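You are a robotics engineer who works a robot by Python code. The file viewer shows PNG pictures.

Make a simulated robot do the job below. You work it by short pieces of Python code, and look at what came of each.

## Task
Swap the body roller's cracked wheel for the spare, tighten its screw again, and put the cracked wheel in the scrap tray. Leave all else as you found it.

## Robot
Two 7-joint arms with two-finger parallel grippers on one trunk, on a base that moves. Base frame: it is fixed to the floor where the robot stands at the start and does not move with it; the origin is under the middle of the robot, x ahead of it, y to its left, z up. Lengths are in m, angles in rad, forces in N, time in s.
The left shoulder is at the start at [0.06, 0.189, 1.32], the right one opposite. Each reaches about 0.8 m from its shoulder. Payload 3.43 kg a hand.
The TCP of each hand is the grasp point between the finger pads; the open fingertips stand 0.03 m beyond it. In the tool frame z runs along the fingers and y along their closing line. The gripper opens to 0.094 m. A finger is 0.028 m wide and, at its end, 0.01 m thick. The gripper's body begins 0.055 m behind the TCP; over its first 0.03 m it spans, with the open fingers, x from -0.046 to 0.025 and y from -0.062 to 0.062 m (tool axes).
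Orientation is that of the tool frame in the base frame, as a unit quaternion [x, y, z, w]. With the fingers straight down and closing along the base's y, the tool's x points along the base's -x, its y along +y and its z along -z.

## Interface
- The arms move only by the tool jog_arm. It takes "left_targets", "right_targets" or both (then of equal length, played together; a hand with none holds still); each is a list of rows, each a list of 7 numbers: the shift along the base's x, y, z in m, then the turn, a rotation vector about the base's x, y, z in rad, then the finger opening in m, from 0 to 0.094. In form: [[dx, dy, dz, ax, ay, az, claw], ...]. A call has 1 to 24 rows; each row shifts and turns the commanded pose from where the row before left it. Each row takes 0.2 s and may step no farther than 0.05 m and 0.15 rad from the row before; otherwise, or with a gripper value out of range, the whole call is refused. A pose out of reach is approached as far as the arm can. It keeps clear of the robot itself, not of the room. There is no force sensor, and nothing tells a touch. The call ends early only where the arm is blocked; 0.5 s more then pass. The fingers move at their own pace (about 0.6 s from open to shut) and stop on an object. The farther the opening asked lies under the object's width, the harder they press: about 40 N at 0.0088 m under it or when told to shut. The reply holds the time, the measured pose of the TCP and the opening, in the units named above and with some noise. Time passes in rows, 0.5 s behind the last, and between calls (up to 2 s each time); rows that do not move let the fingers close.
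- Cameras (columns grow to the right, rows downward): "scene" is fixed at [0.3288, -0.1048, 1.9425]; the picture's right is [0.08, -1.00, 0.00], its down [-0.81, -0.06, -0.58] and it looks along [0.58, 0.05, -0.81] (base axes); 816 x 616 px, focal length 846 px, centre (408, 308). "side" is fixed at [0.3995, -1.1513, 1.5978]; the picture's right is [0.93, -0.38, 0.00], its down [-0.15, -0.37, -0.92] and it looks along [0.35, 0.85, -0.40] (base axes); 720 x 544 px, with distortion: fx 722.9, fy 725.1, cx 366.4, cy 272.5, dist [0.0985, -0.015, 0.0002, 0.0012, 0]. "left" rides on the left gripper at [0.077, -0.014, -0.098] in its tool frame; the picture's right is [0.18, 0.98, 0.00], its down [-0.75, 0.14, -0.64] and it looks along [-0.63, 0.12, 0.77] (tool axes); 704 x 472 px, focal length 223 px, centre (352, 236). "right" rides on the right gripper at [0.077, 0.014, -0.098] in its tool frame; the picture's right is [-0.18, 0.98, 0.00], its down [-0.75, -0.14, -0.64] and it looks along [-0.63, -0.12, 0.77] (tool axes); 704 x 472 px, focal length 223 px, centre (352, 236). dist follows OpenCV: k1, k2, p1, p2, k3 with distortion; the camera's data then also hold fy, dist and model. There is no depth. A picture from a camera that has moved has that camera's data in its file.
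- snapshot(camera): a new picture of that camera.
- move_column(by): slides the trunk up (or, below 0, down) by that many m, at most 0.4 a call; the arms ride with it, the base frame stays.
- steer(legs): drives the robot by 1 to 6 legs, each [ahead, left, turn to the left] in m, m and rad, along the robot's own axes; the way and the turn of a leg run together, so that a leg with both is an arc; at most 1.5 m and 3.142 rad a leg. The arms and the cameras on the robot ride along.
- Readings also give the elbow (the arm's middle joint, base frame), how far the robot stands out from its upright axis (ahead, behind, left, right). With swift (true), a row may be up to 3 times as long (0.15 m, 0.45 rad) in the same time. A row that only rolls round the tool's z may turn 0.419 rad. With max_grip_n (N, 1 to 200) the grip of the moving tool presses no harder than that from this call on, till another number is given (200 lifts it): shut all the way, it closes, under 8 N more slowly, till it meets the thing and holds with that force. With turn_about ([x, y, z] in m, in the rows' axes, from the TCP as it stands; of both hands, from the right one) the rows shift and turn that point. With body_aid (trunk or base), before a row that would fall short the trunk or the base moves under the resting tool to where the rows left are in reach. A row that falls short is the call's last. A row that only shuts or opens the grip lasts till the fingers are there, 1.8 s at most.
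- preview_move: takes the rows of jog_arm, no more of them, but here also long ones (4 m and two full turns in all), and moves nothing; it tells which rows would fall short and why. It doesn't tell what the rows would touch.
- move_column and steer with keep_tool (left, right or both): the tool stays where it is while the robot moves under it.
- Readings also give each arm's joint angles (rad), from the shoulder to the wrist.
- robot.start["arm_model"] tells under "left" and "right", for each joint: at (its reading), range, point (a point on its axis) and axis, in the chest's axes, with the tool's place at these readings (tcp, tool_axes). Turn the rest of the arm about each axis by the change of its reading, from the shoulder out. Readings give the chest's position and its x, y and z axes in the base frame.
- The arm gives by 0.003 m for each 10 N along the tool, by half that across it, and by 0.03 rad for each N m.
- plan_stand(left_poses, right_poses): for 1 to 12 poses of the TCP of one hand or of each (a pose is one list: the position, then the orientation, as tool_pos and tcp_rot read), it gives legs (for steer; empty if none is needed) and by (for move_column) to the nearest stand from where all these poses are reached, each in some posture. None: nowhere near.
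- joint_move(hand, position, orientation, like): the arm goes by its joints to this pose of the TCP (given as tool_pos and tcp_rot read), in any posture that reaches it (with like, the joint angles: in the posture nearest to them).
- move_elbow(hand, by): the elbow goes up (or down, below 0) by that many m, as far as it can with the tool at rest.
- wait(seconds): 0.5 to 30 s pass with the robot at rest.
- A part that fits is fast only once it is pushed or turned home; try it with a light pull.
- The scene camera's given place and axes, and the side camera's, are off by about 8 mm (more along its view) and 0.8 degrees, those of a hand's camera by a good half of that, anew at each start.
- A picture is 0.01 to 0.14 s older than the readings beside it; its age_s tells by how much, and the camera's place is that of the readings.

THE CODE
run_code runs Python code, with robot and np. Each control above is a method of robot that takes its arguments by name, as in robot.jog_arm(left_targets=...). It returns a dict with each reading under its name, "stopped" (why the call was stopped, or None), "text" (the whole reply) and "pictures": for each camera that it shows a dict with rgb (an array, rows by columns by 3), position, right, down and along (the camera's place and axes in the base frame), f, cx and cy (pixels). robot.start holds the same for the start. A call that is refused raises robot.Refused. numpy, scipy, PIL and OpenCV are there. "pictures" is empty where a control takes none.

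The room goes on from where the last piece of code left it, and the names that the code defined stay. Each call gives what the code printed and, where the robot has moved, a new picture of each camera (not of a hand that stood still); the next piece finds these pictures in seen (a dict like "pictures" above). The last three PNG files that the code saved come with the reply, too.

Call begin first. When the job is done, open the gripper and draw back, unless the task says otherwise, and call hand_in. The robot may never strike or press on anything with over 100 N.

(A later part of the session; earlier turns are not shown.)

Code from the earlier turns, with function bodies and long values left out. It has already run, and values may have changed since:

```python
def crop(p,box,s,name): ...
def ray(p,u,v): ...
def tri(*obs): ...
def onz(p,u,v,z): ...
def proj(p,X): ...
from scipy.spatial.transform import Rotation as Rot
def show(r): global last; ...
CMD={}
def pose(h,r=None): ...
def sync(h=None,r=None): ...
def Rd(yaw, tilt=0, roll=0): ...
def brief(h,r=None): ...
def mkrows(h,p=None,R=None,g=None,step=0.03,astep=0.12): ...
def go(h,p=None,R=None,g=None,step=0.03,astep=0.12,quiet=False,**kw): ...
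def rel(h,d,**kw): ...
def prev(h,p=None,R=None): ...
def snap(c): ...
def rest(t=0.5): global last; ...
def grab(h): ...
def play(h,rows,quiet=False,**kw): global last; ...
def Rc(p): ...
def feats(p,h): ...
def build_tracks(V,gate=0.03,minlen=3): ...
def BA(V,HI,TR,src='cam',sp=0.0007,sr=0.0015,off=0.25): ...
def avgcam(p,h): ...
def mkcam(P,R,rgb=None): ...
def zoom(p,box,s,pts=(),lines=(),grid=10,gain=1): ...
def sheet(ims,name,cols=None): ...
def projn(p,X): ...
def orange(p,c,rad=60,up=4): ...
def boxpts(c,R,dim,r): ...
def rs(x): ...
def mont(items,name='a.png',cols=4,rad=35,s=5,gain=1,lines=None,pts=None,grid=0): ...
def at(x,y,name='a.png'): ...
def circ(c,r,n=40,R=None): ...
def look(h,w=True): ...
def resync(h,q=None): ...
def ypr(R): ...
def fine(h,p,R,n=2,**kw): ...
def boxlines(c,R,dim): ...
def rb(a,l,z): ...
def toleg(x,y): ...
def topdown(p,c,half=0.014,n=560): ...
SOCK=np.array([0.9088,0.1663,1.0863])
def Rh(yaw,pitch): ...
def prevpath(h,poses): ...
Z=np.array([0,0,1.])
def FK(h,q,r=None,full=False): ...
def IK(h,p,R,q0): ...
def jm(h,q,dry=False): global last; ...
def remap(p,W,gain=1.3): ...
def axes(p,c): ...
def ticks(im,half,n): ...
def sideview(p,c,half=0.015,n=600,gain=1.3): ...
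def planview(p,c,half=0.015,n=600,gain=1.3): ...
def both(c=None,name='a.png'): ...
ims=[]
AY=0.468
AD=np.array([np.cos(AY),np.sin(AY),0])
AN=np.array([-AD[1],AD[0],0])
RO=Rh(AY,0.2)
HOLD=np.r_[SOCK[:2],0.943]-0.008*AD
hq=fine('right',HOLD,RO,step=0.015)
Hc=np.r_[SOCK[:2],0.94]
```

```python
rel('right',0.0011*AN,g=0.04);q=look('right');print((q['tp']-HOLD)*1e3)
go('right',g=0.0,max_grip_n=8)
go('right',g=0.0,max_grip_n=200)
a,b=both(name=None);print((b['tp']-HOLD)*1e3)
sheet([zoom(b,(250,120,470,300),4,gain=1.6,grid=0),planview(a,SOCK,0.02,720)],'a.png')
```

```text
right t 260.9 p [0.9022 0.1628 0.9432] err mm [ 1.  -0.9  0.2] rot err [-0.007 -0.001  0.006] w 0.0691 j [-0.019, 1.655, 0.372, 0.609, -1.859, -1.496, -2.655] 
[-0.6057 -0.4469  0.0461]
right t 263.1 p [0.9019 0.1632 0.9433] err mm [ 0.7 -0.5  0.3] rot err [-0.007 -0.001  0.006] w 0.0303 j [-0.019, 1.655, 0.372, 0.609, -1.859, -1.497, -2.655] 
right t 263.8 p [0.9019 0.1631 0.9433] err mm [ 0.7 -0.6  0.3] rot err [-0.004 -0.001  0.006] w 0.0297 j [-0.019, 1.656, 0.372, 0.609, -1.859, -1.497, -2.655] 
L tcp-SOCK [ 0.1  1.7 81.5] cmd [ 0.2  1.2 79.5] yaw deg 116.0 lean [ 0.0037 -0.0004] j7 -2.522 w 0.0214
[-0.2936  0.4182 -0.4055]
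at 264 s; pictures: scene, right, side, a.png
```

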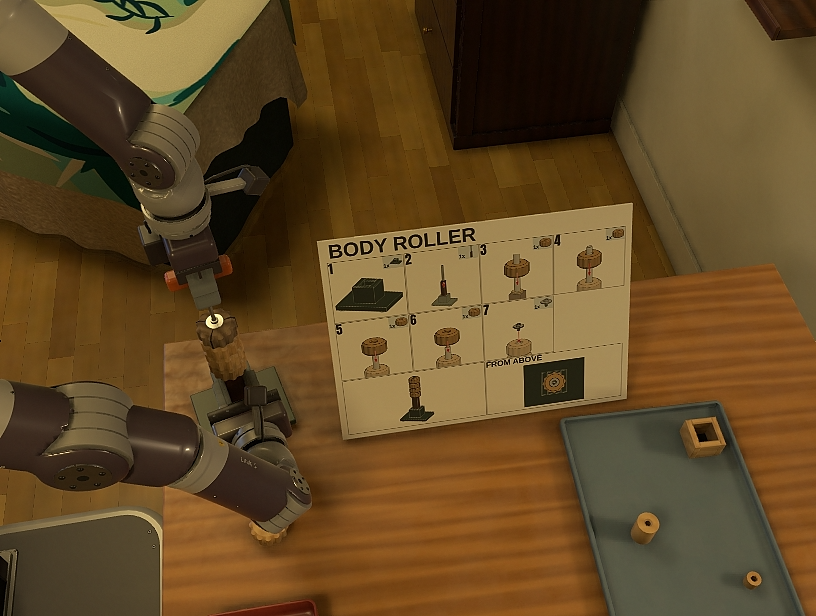

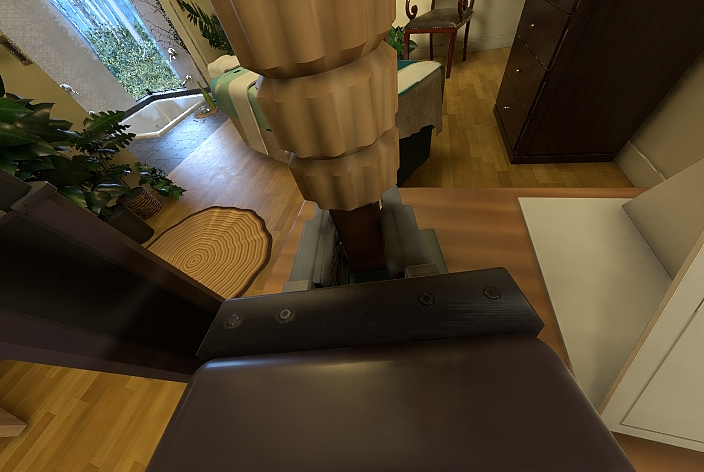

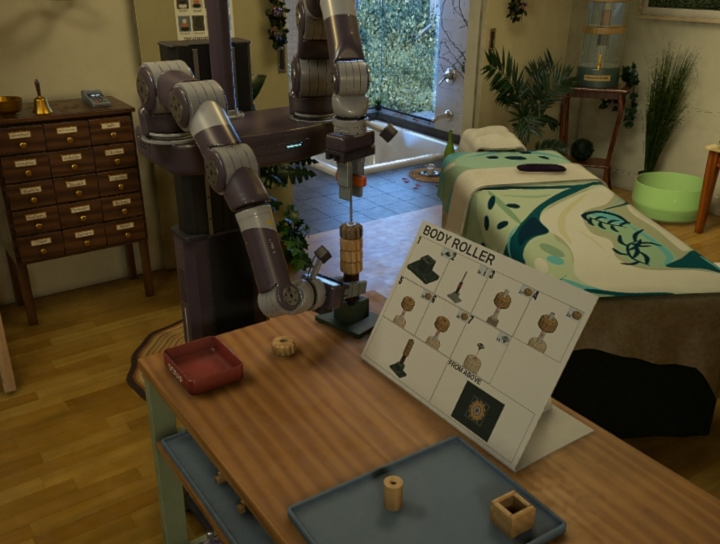

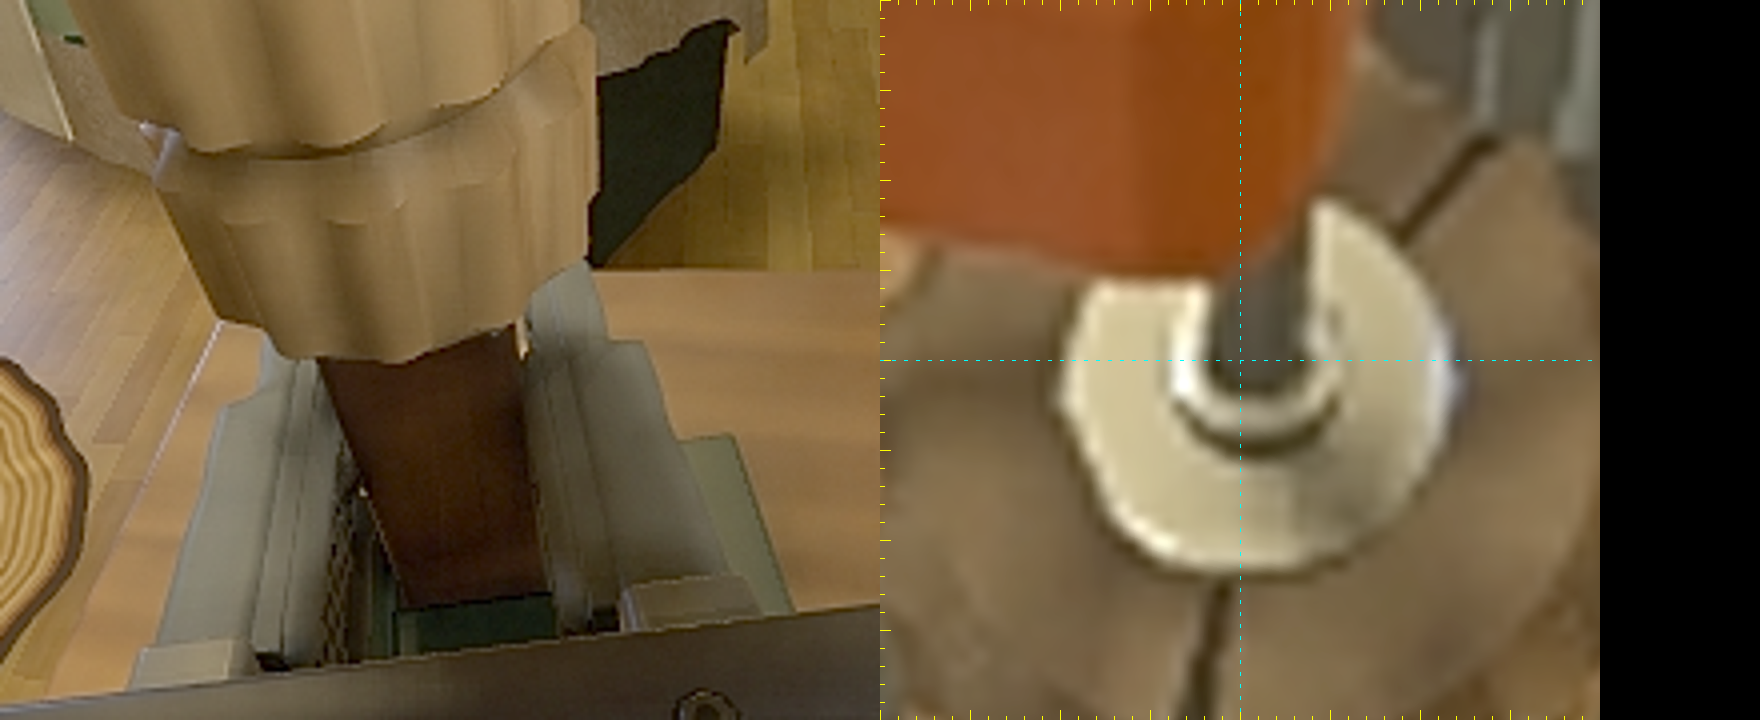

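```python
CUM=0.0
def turn(da,n=1,dz=0.0,log=True,settle=False):
    global CUM
    r=play('left',[[0,0,dz/n,0,0,da/n,0.0]]*n,quiet=True);CUM+=da
    if settle: r=rest()
    p,R=pose('left');e=(R*CMD['left'][1].inv()).as_rotvec();pr,Rr=pose('right');er=(Rr*CMD['right'][1].inv()).as_rotvec()
    j=r['left_joint angles']
    if log: print('cum %.1f lagL %.3f j1+j7 %.3f dz %.1f xy %s wL %.4f | rotR %.3f wR %.4f'%(np.degrees(CUM),e[2],j[0]+j[6],(p[2]-CMD['left'][0][2])*1e3,np.round((p-SOCK)[:2]*1e3,1),r['left_gripper_width'],er[2],r['right_gripper_width']))
    return e[2]
turn(0.0)
for i in range(16): turn(0.04)
a,b=both(name=None);sheet([zoom(b,(250,120,470,300),3,gain=1.6,grid=0),planview(a,SOCK,0.02,540)],'a.png')
```

```text
cum 0.0 lagL -0.000 j1+j7 -2.920 dz 2.5 xy [-0.6  0.6] wL 0.0214 | rotR 0.006 wR 0.0297
cum 2.3 lagL 0.004 j1+j7 -2.880 dz 2.4 xy [-0.3  0.4] wL 0.0214 | rotR 0.009 wR 0.0297
cum 4.6 lagL -0.001 j1+j7 -2.844 dz 2.9 xy [0. 0.] wL 0.0214 | rotR 0.009 wR 0.0297
cum 6.9 lagL -0.002 j1+j7 -2.808 dz 2.9 xy [0.2 0.5] wL 0.0214 | rotR 0.009 wR 0.0297
cum 9.2 lagL 0.001 j1+j7 -2.762 dz 3.0 xy [ 0.  -0.4] wL 0.0214 | rotR 0.009 wR 0.0297
cum 11.5 lagL -0.008 j1+j7 -2.733 dz 3.0 xy [-1.  -0.5] wL 0.0214 | rotR 0.008 wR 0.0297
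cum 13.8 lagL -0.014 j1+j7 -2.698 dz 3.0 xy [-1.2 -0.1] wL 0.0214 | rotR 0.016 wR 0.0297
cum 16.0 lagL -0.014 j1+j7 -2.658 dz 3.0 xy [-1.4 -0.5] wL 0.0214 | rotR 0.019 wR 0.0297
cum 18.3 lagL -0.009 j1+j7 -2.614 dz 2.2 xy [-0.7  0.8] wL 0.0214 | rotR 0.017 wR 0.0297
cum 20.6 lagL -0.010 j1+j7 -2.574 dz 2.0 xy [-0.1  0.2] wL 0.0214 | rotR 0.016 wR 0.0297
cum 22.9 lagL -0.013 j1+j7 -2.541 dz 2.4 xy [-0.4  0.1] wL 0.0214 | rotR 0.017 wR 0.0297
cum 25.2 lagL -0.008 j1+j7 -2.492 dz 1.9 xy [-0.4  0.3] wL 0.0214 | rotR 0.019 wR 0.0297
cum 27.5 lagL -0.010 j1+j7 -2.457 dz 2.9 xy [-0.1  0.1] wL 0.0214 | rotR 0.017 wR 0.0297
cum 29.8 lagL -0.008 j1+j7 -2.414 dz 2.4 xy [-0.7  1. ] wL 0.0214 | rotR 0.016 wR 0.0297
cum 32.1 lagL -0.012 j1+j7 -2.375 dz 2.6 xy [-1.2 -1.7] wL 0.0214 | rotR 0.016 wR 0.0297
cum 34.4 lagL -0.009 j1+j7 -2.333 dz 2.6 xy [-0.7 -1.3] wL 0.0214 | rotR 0.014 wR 0.0297
cum 36.7 lagL -0.010 j1+j7 -2.295 dz 3.1 xy [0.4 0.4] wL 0.0214 | rotR 0.016 wR 0.0297
L tcp-SOCK [ 0.7  1.3 82.4] cmd [ 0.2  1.2 79.5] yaw deg 152.1 lean [-0.0027  0.0025] j7 -1.901 w 0.0214
at 273 s; pictures: scene, left, side, a.png
```

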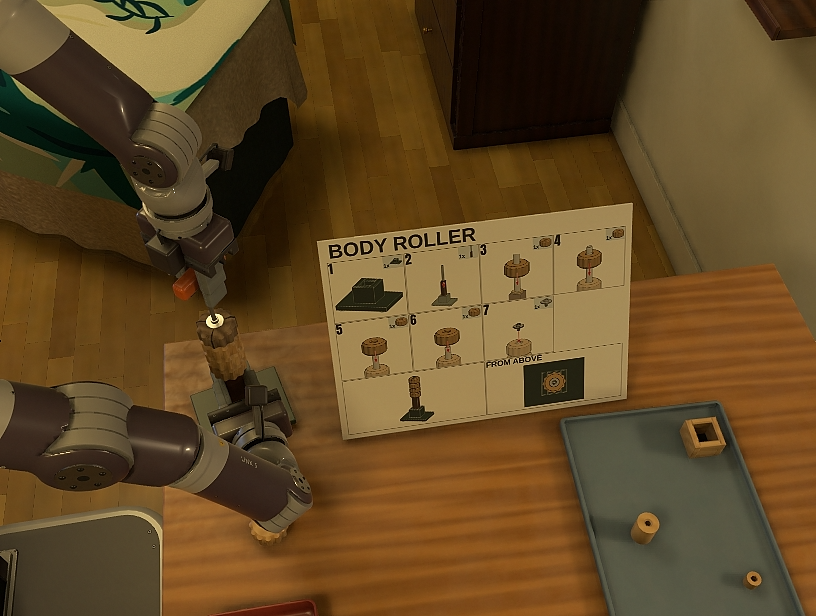

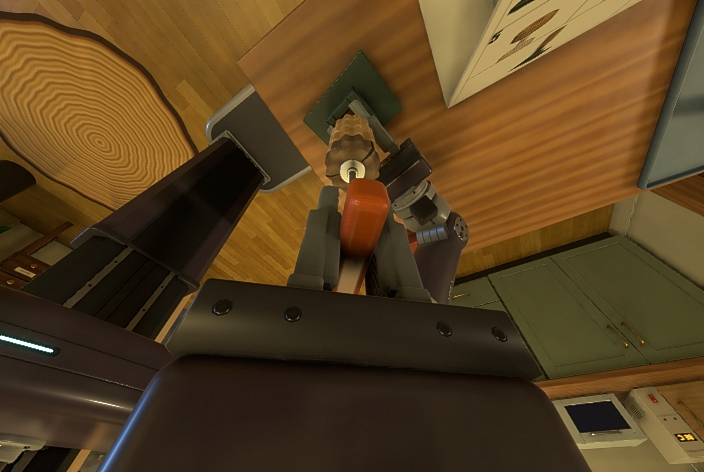

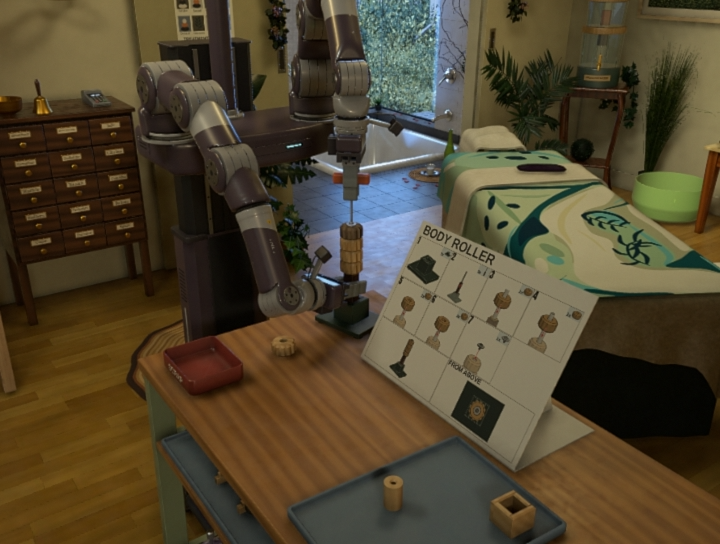

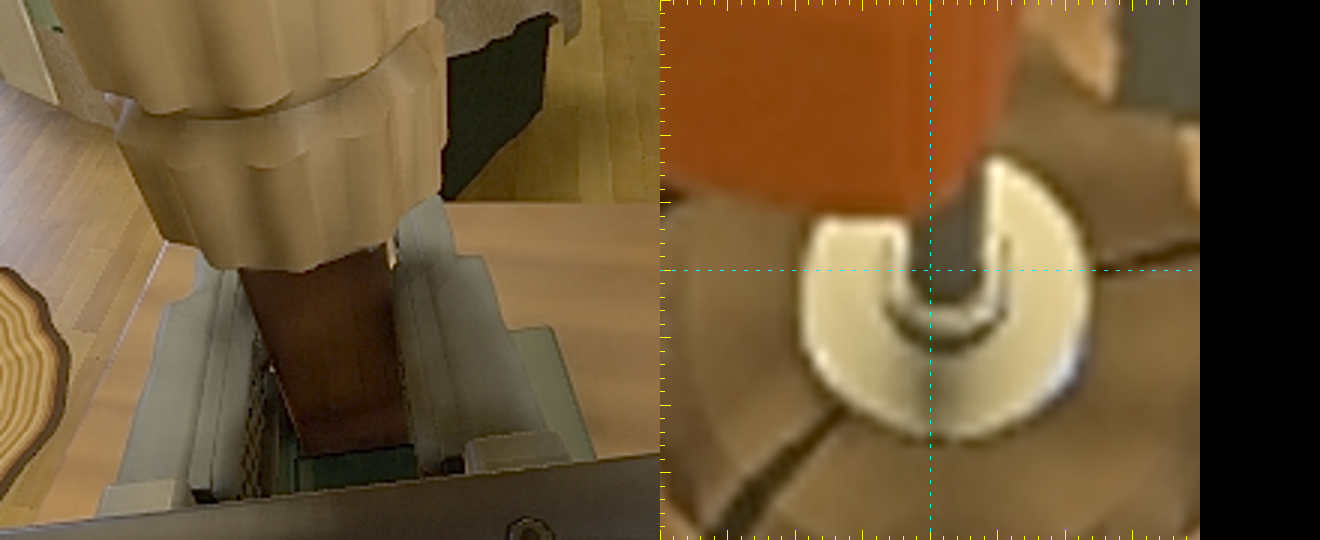

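```python
for i in range(12): turn(0.1)
for i in range(6): turn(0.4,4,dz=0.0001)
turn(np.radians(309)-CUM,10,dz=0.0002)
a,b=both(name=None);sheet([planview(a,SOCK,0.02,540)],'a.png')
```

```text
cum 42.4 lagL 0.001 j1+j7 -2.187 dz 3.2 xy [0.4 0.1] wL 0.0214 | rotR 0.011 wR 0.0297
cum 48.1 lagL 0.002 j1+j7 -2.080 dz 3.1 xy [0.5 0.3] wL 0.0214 | rotR 0.009 wR 0.0297
cum 53.9 lagL -0.003 j1+j7 -1.987 dz 3.1 xy [-0.1  0.1] wL 0.0214 | rotR 0.004 wR 0.0297
cum 59.6 lagL 0.001 j1+j7 -1.885 dz 3.1 xy [0.2 0.2] wL 0.0214 | rotR 0.007 wR 0.0297
cum 65.3 lagL -0.005 j1+j7 -1.790 dz 3.1 xy [0.4 0.7] wL 0.0214 | rotR 0.007 wR 0.0297
cum 71.0 lagL 0.001 j1+j7 -1.682 dz 3.2 xy [0.3 0.1] wL 0.0214 | rotR 0.009 wR 0.0297
cum 76.8 lagL 0.001 j1+j7 -1.585 dz 3.1 xy [ 0.4 -0.1] wL 0.0214 | rotR 0.007 wR 0.0297
cum 82.5 lagL 0.000 j1+j7 -1.489 dz 3.1 xy [0.5 0.5] wL 0.0214 | rotR 0.009 wR 0.0297
cum 88.2 lagL -0.002 j1+j7 -1.391 dz 3.2 xy [0.6 0.7] wL 0.0214 | rotR 0.009 wR 0.0297
cum 94.0 lagL -0.003 j1+j7 -1.292 dz 2.6 xy [ 1.  -0.6] wL 0.0214 | rotR 0.009 wR 0.0297
cum 99.7 lagL -0.003 j1+j7 -1.189 dz 2.6 xy [ 0.7 -0.4] wL 0.0214 | rotR 0.009 wR 0.0297
cum 105.4 lagL -0.004 j1+j7 -1.091 dz 2.6 xy [ 0.8 -0.7] wL 0.0214 | rotR 0.004 wR 0.0297
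cum 128.3 lagL 0.001 j1+j7 -0.682 dz 2.8 xy [ 0.5 -0.2] wL 0.0214 | rotR 0.007 wR 0.0297
cum 151.3 lagL 0.003 j1+j7 -0.281 dz 3.4 xy [-0.2 -0.8] wL 0.0214 | rotR 0.009 wR 0.0297
cum 174.2 lagL 0.000 j1+j7 0.117 dz 3.3 xy [-0.1 -1.1] wL 0.0214 | rotR 0.009 wR 0.0297
cum 197.1 lagL -0.000 j1+j7 0.512 dz 2.6 xy [0.4 0. ] wL 0.0214 | rotR 0.008 wR 0.0297
cum 220.0 lagL -0.001 j1+j7 0.913 dz 2.6 xy [0.  0.3] wL 0.0214 | rotR 0.007 wR 0.0297
cum 242.9 lagL -0.003 j1+j7 1.316 dz 2.0 xy [0.7 1.4] wL 0.0214 | rotR 0.008 wR 0.0297
cum 309.0 lagL 0.004 j1+j7 2.477 dz 2.0 xy [0.8 1.2] wL 0.0214 | rotR 0.007 wR 0.0297
L tcp-SOCK [ 0.7  0.3 82.6] cmd [ 0.2  1.2 80.3] yaw deg 65.2 lean [ 0.0015 -0.0014] j7 2.873 w 0.0214
at 290 s; pictures: scene, left, side, a.png
```

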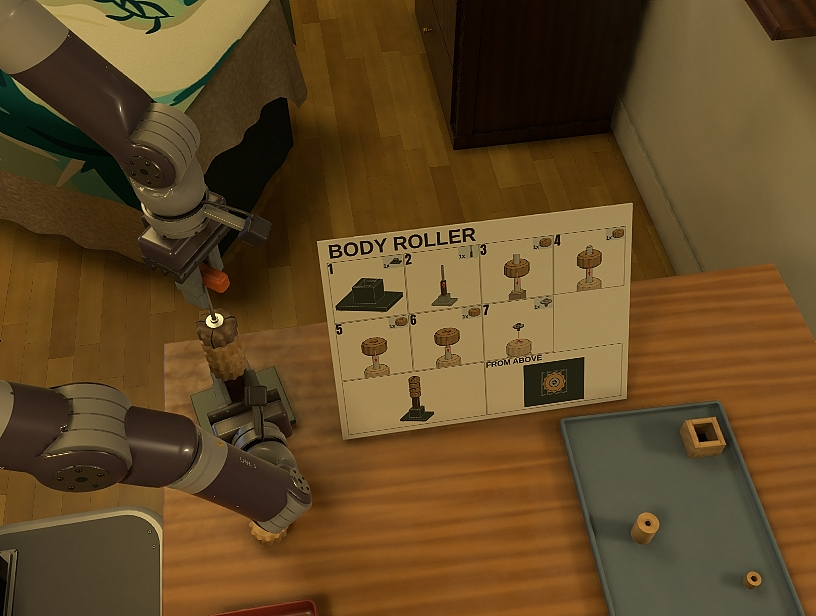

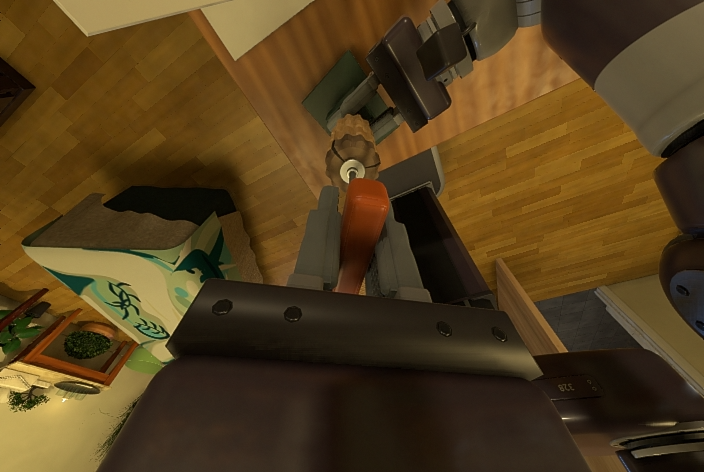

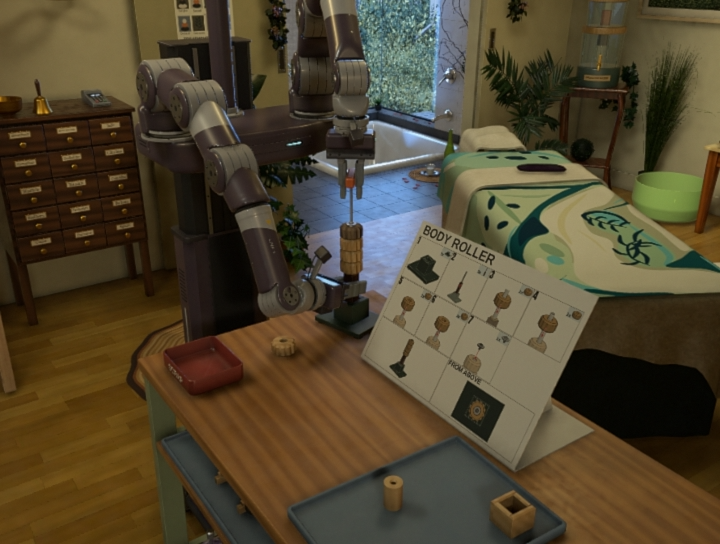

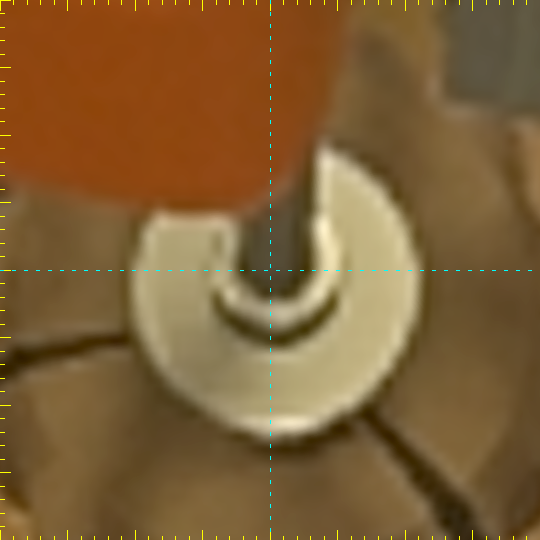

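```python
turn(np.radians(-9))
go('right',g=0.036);go('right',g=0.094);rest()
OBS=SOCK-0.012*AD-0.065*Z
go('right',OBS,step=0.02)
a,b=both(name=None);ims=[sideview(b,SOCK,0.015,450)]
for d in (0.004,0.005):
    rel('left',[0,0,d],step=0.002,quiet=True);a,b=both(name=None);ims.append(sideview(b,SOCK,0.015,450))
sheet(ims,'a.png')
```

```text
cum 300.0 lagL 0.005 j1+j7 2.320 dz 2.5 xy [0.9 1.4] wL 0.0214 | rotR 0.006 wR 0.0297
right t 291.6 p [0.9019 0.1632 0.9436] err mm [ 0.7 -0.5  0.6] rot err [-0.008 -0.001  0.005] w 0.036 j [-0.019, 1.679, 0.36, 0.592, -1.859, -1.497, -2.651] 
right t 292.3 p [0.9017 0.1632 0.9437] err mm [ 0.5 -0.5  0.7] rot err [-0.008 -0.001  0.008] w 0.0938 j [-0.017, 1.679, 0.36, 0.592, -1.859, -1.497, -2.651] 
right t 294.1 p [0.8982 0.1587 1.023 ] err mm [ 0.1 -2.2  1.7] rot err [-0.008 -0.001  0.005] w 0.0938 j [-0.01, 1.299, 0.534, 0.848, -1.861, -1.485, -2.702] 
L tcp-SOCK [ 0.4  0.1 82.6] cmd [ 0.2  1.2 80.3] yaw deg 56.4 lean [ 0.0018 -0.0018] j7 2.717 w 0.0214
L tcp-SOCK [ 0.5  0.2 82.9] cmd [ 0.2  1.2 84.3] yaw deg 56.3 lean [0.0015 0.0002] j7 2.717 w 0.0214
L tcp-SOCK [ 0.7  0.2 88.3] cmd [ 0.2  1.2 89.3] yaw deg 56.3 lean [0.0011 0.0005] j7 2.716 w 0.0214
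at 297 s; pictures: scene, right, left, side, a.png
```

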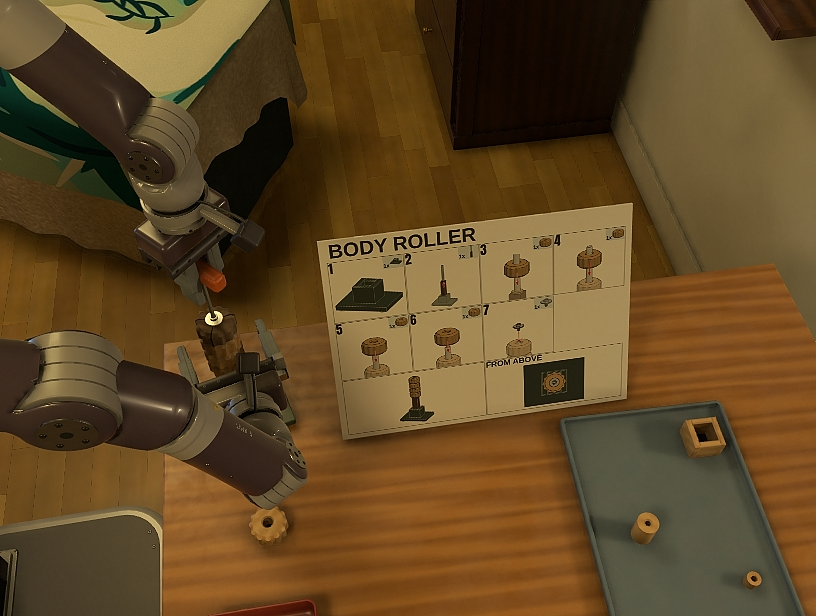

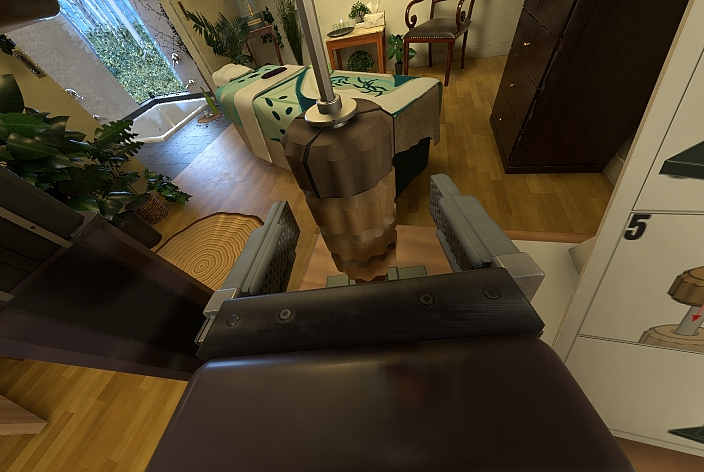

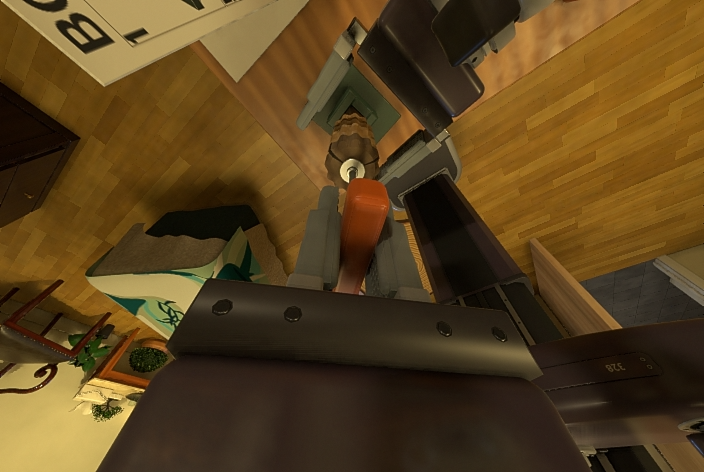

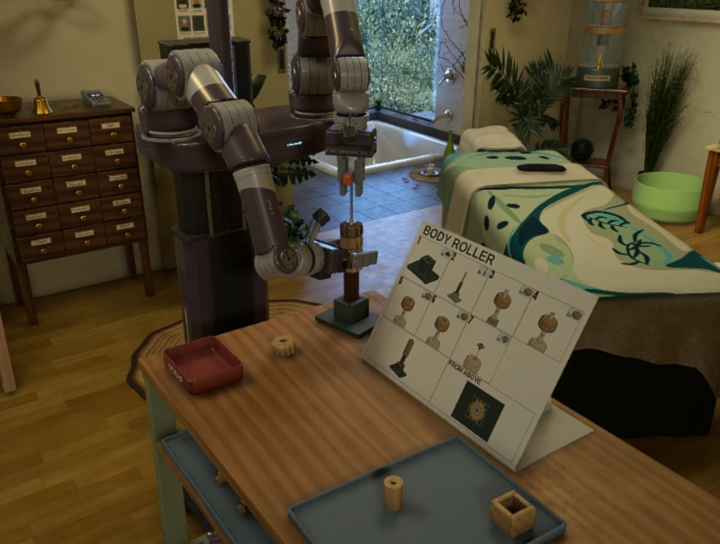

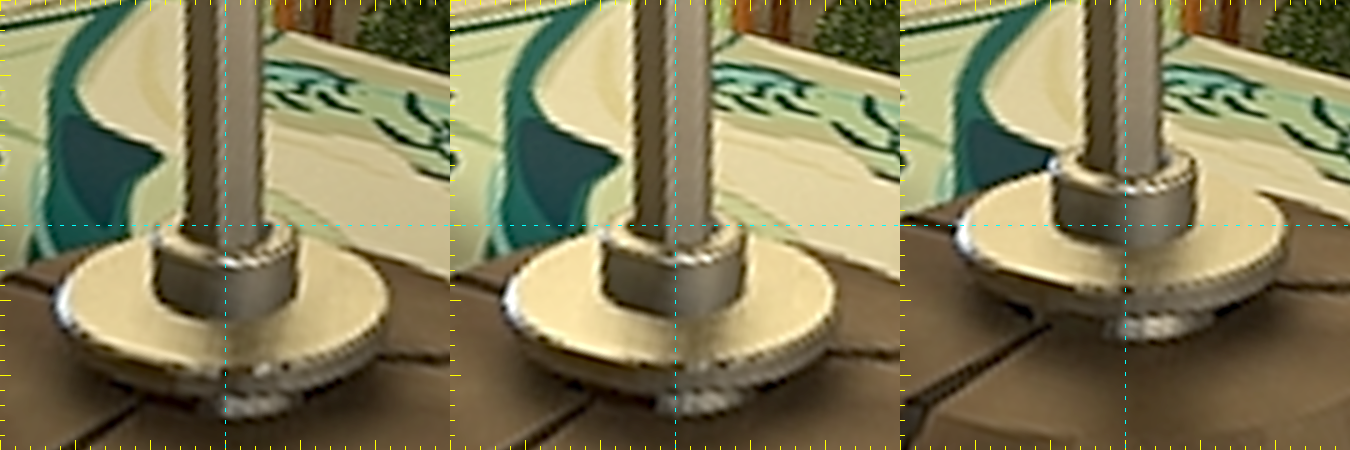

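```python
rel('left',[0,0,-0.0075],step=0.002,quiet=True);a,b=both(name=None);ims=[sideview(b,SOCK,0.015,450)]
OBS=np.r_[SOCK[:2],1.024]-0.006*AD
q=fine('right',OBS,RO,step=0.01)
go('right',g=0.06);rest()
a,b=both(name=None);ims.append(sideview(b,SOCK,0.015,450))
sheet(ims,'a.png')
Hc=np.r_[SOCK[:2],1.028]
mont([(b,Hc)],'b.png',1,130,4,gain=1.5,lines=[circ(Hc+z*Z,.025) for z in(-.026,0,.026)])
```

```text
L tcp-SOCK [ 1.5  0.8 83.2] cmd [ 0.2  1.2 81.8] yaw deg 56.3 lean [ 0.0004 -0.0026] j7 2.714 w 0.0214
right at [0.9032 0.1638 1.0242] err [-0.3  0.2  0.2] yaw,lean [-2.6875  0.8757  0.4407]
right t 301.6 p [0.9055 0.1638 1.0241] err mm [ 2.3  0.  -0.1] rot err [ 0.    -0.002  0.003] w 0.0597 j [-0.026, 1.285, 0.548, 0.866, -1.84, -1.477, -2.705] 
L tcp-SOCK [ 1.5  0.9 83.3] cmd [ 0.2  1.2 81.8] yaw deg 56.3 lean [ 0.0006 -0.0014] j7 2.714 w 0.0214
at 303 s; pictures: scene, right, left, side, a.png, b.png
```

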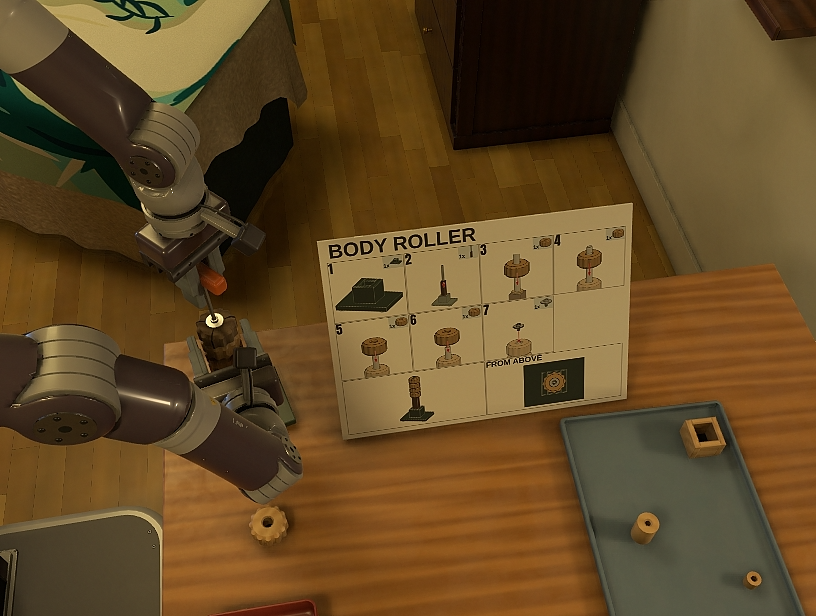

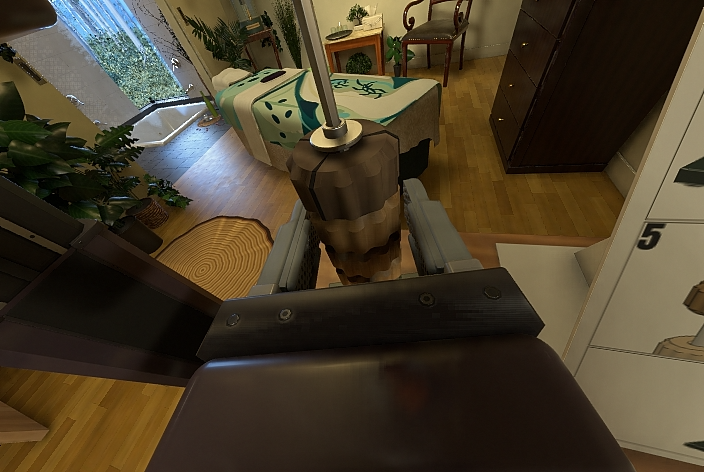

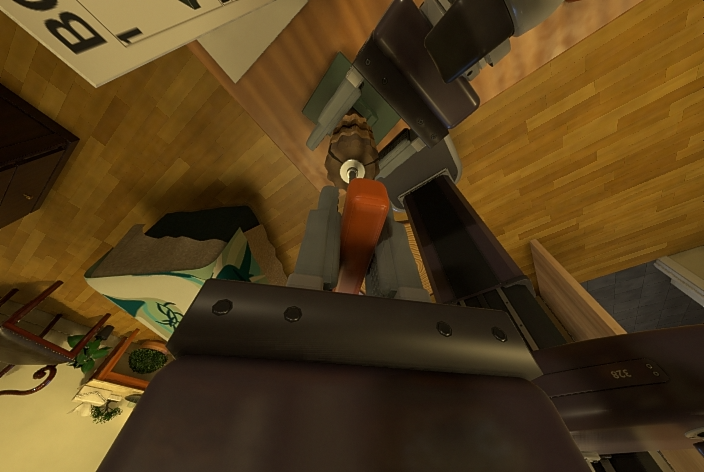

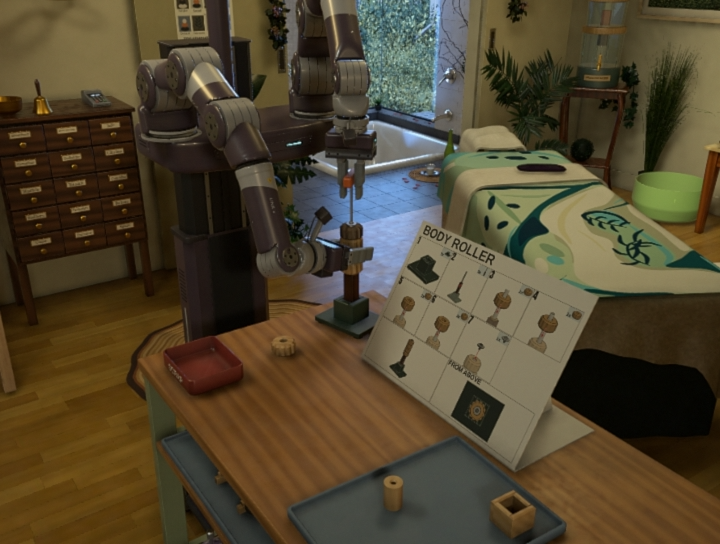

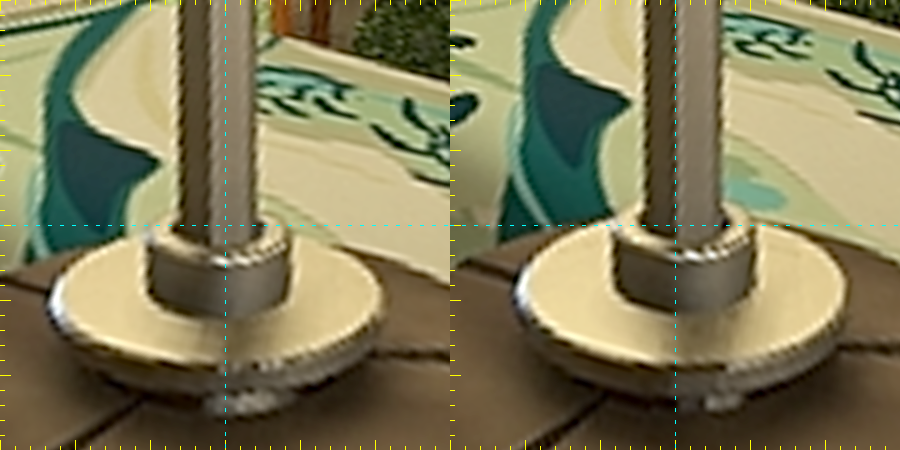

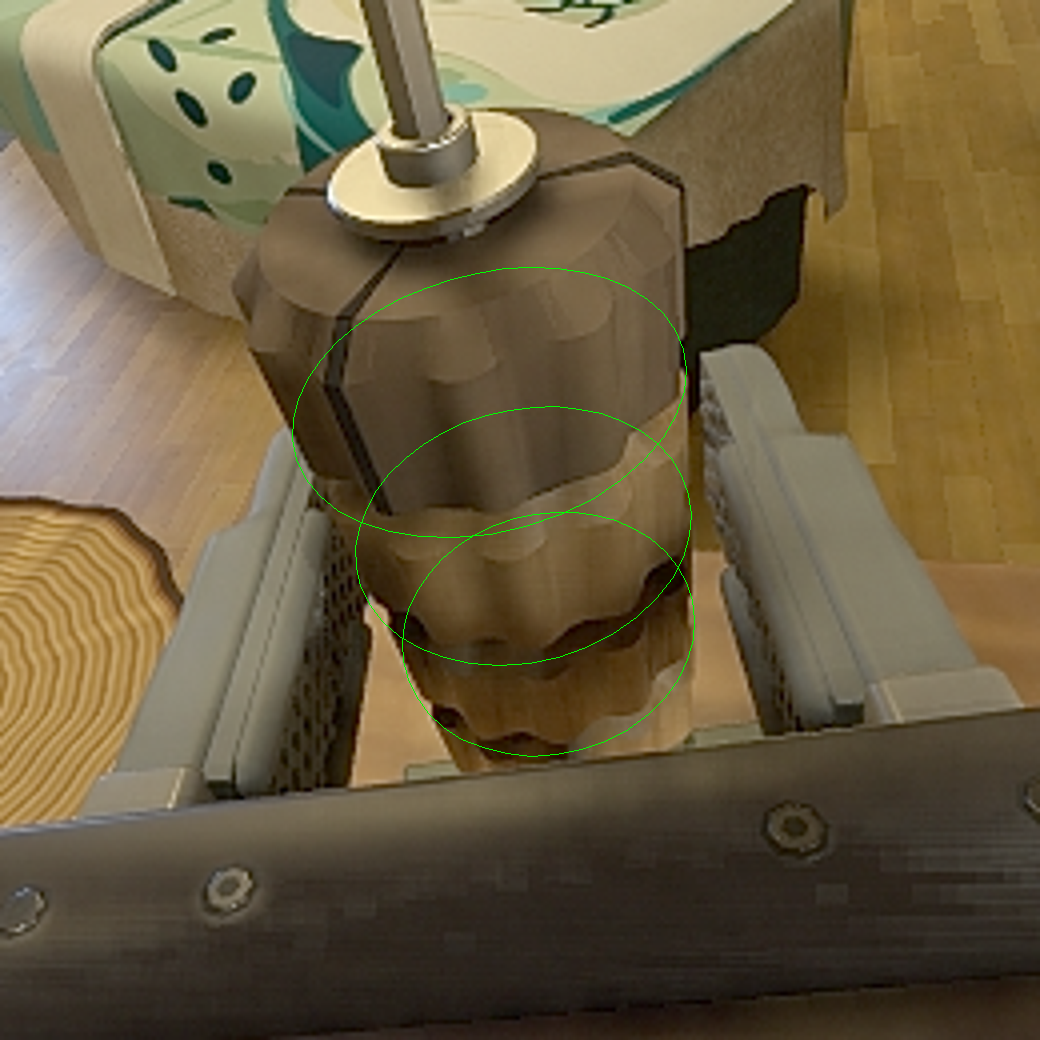

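```python
rel('right',0.0005*AN,quiet=True)
go('right',g=0.0,max_grip_n=7);go('right',g=0.0,max_grip_n=20)
a,b=both(name=None);ims=[sideview(b,SOCK,0.015,400)]
for d in (0.003,0.002,0.002,0.002,0.002):
    rel('left',[0,0,d],step=0.002,quiet=True);a,b=both(name=None);ims.append(sideview(b,SOCK,0.015,400));print('  R',(b['tp']-OBS)*1e3)
sheet(ims,'a.png',3)
```

```text
right t 303.8 p [0.9048 0.1641 1.0253] err mm [ 1.8 -0.1  1.1] rot err [ 0.001 -0.001 -0.002] w 0.0529 j [-0.024, 1.281, 0.55, 0.869, -1.84, -1.478, -2.707] 
right t 304.1 p [0.9052 0.1642 1.0249] err mm [ 2.2 -0.   0.7] rot err [ 0.003 -0.002 -0.   ] w 0.0527 j [-0.024, 1.283, 0.548, 0.867, -1.84, -1.48, -2.705] 
L tcp-SOCK [ 1.5  1.  83.2] cmd [ 0.2  1.2 81.8] yaw deg 56.3 lean [ 0.001  -0.0035] j7 2.714 w 0.0214
L tcp-SOCK [ 1.5  0.1 84. ] cmd [ 0.2  1.2 84.8] yaw deg 56.3 lean [-0.     -0.0007] j7 2.712 w 0.0214
  R [0.6365 0.0997 0.1169]
L tcp-SOCK [ 0.8  1.3 86.4] cmd [ 0.2  1.2 86.8] yaw deg 56.3 lean [0.0019 0.0003] j7 2.716 w 0.0214
  R [0.479  0.131  0.0519]
L tcp-SOCK [ 1.5  1.  88.1] cmd [ 0.2  1.2 88.8] yaw deg 56.3 lean [ 0.0028 -0.0005] j7 2.714 w 0.0214
  R [0.4826 0.1355 0.0567]
L tcp-SOCK [ 0.   1.5 89.8] cmd [ 0.2  1.2 90.8] yaw deg 56.3 lean [0.0012 0.0004] j7 2.716 w 0.0214
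  R [0.4876 0.1332 0.059 ]
L tcp-SOCK [ 0.6  1.1 92.7] cmd [ 0.2  1.2 92.8] yaw deg 56.3 lean [0.001  0.0004] j7 2.717 w 0.0214
  R [0.4883 0.1306 0.0581]
at 310 s; pictures: scene, right, left, side, a.png
```

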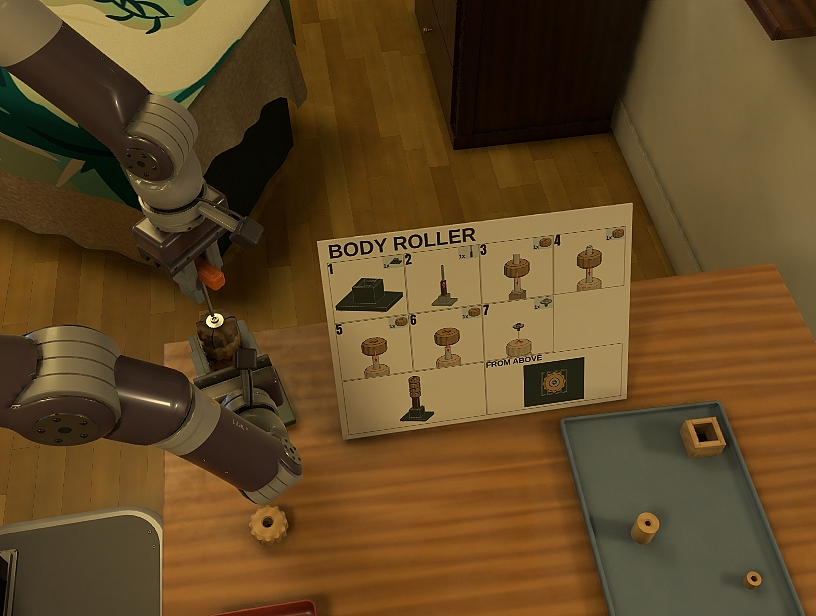

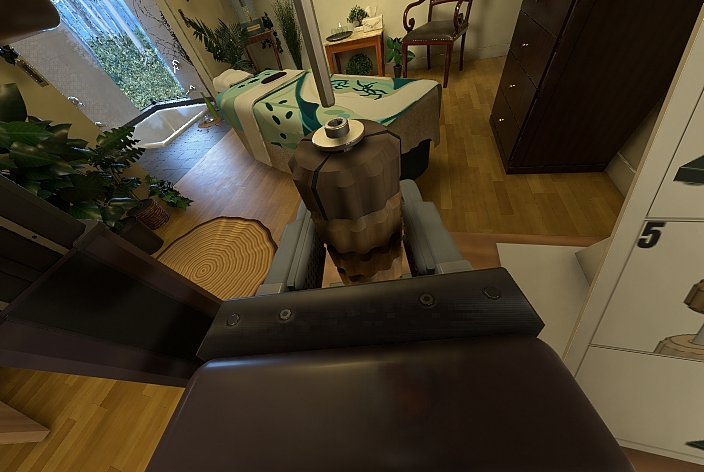

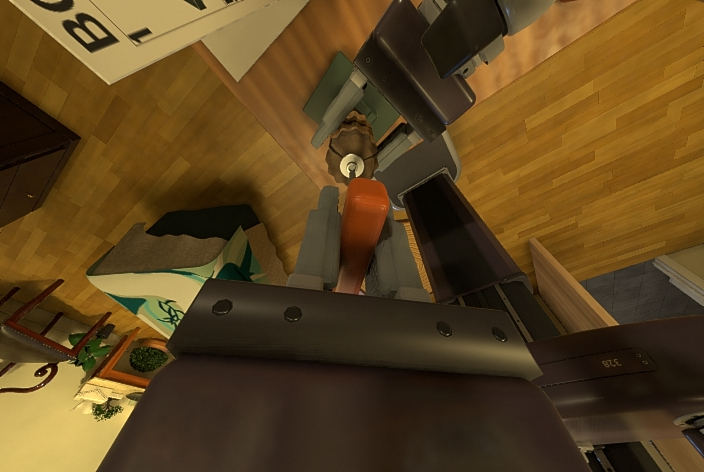

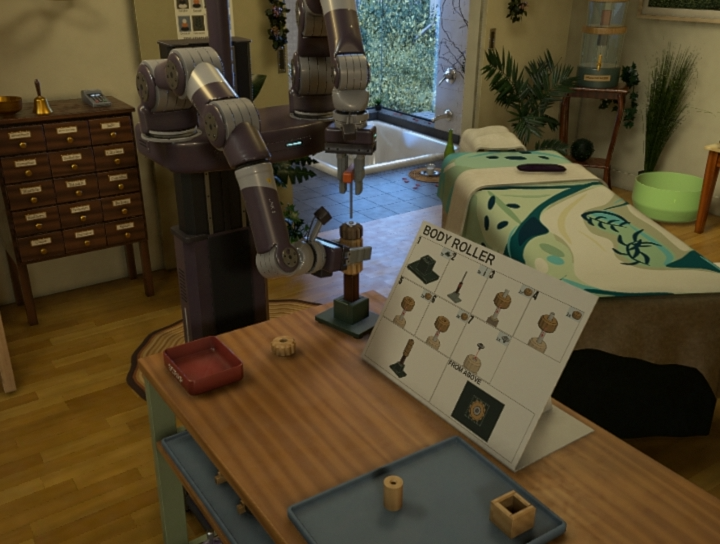

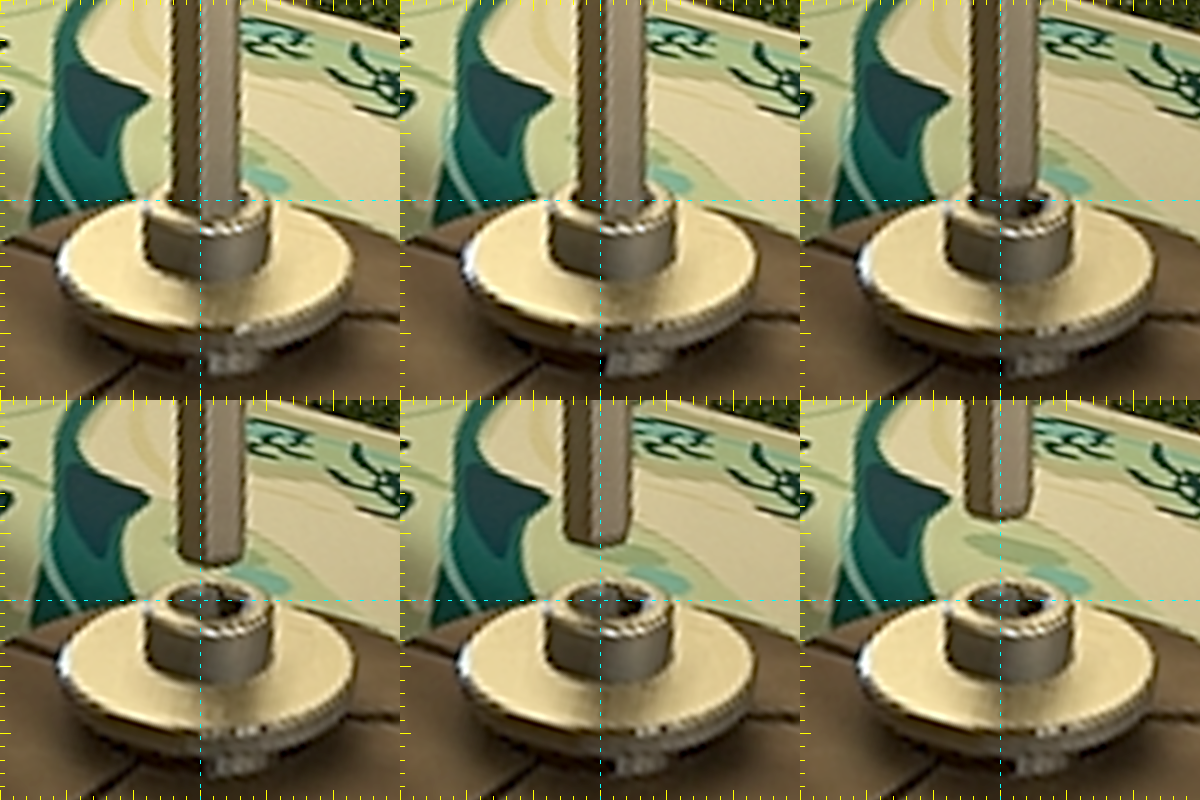

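```python
def spin(da,step=0.3):
    n=int(np.ceil(abs(da)/step));return play('left',[[0,0,0,0,0,da/n,0.0]]*n,quiet=True)
spin(np.radians(-300))
go('left',SOCK+[0.0002,0.0008,0.0878],step=0.002,quiet=True);a,b=both()
```

```text
L tcp-SOCK [ 0.7  0.6 87.9] cmd [ 0.2  0.8 87.8] yaw deg 116.3 lean [ 0.0051 -0.0019] j7 -2.515 w 0.0214
img right: R [ 0.5599 -0.8286] L [0.787 0.617]
at 316 s; pictures: scene, left, side, a.png
```

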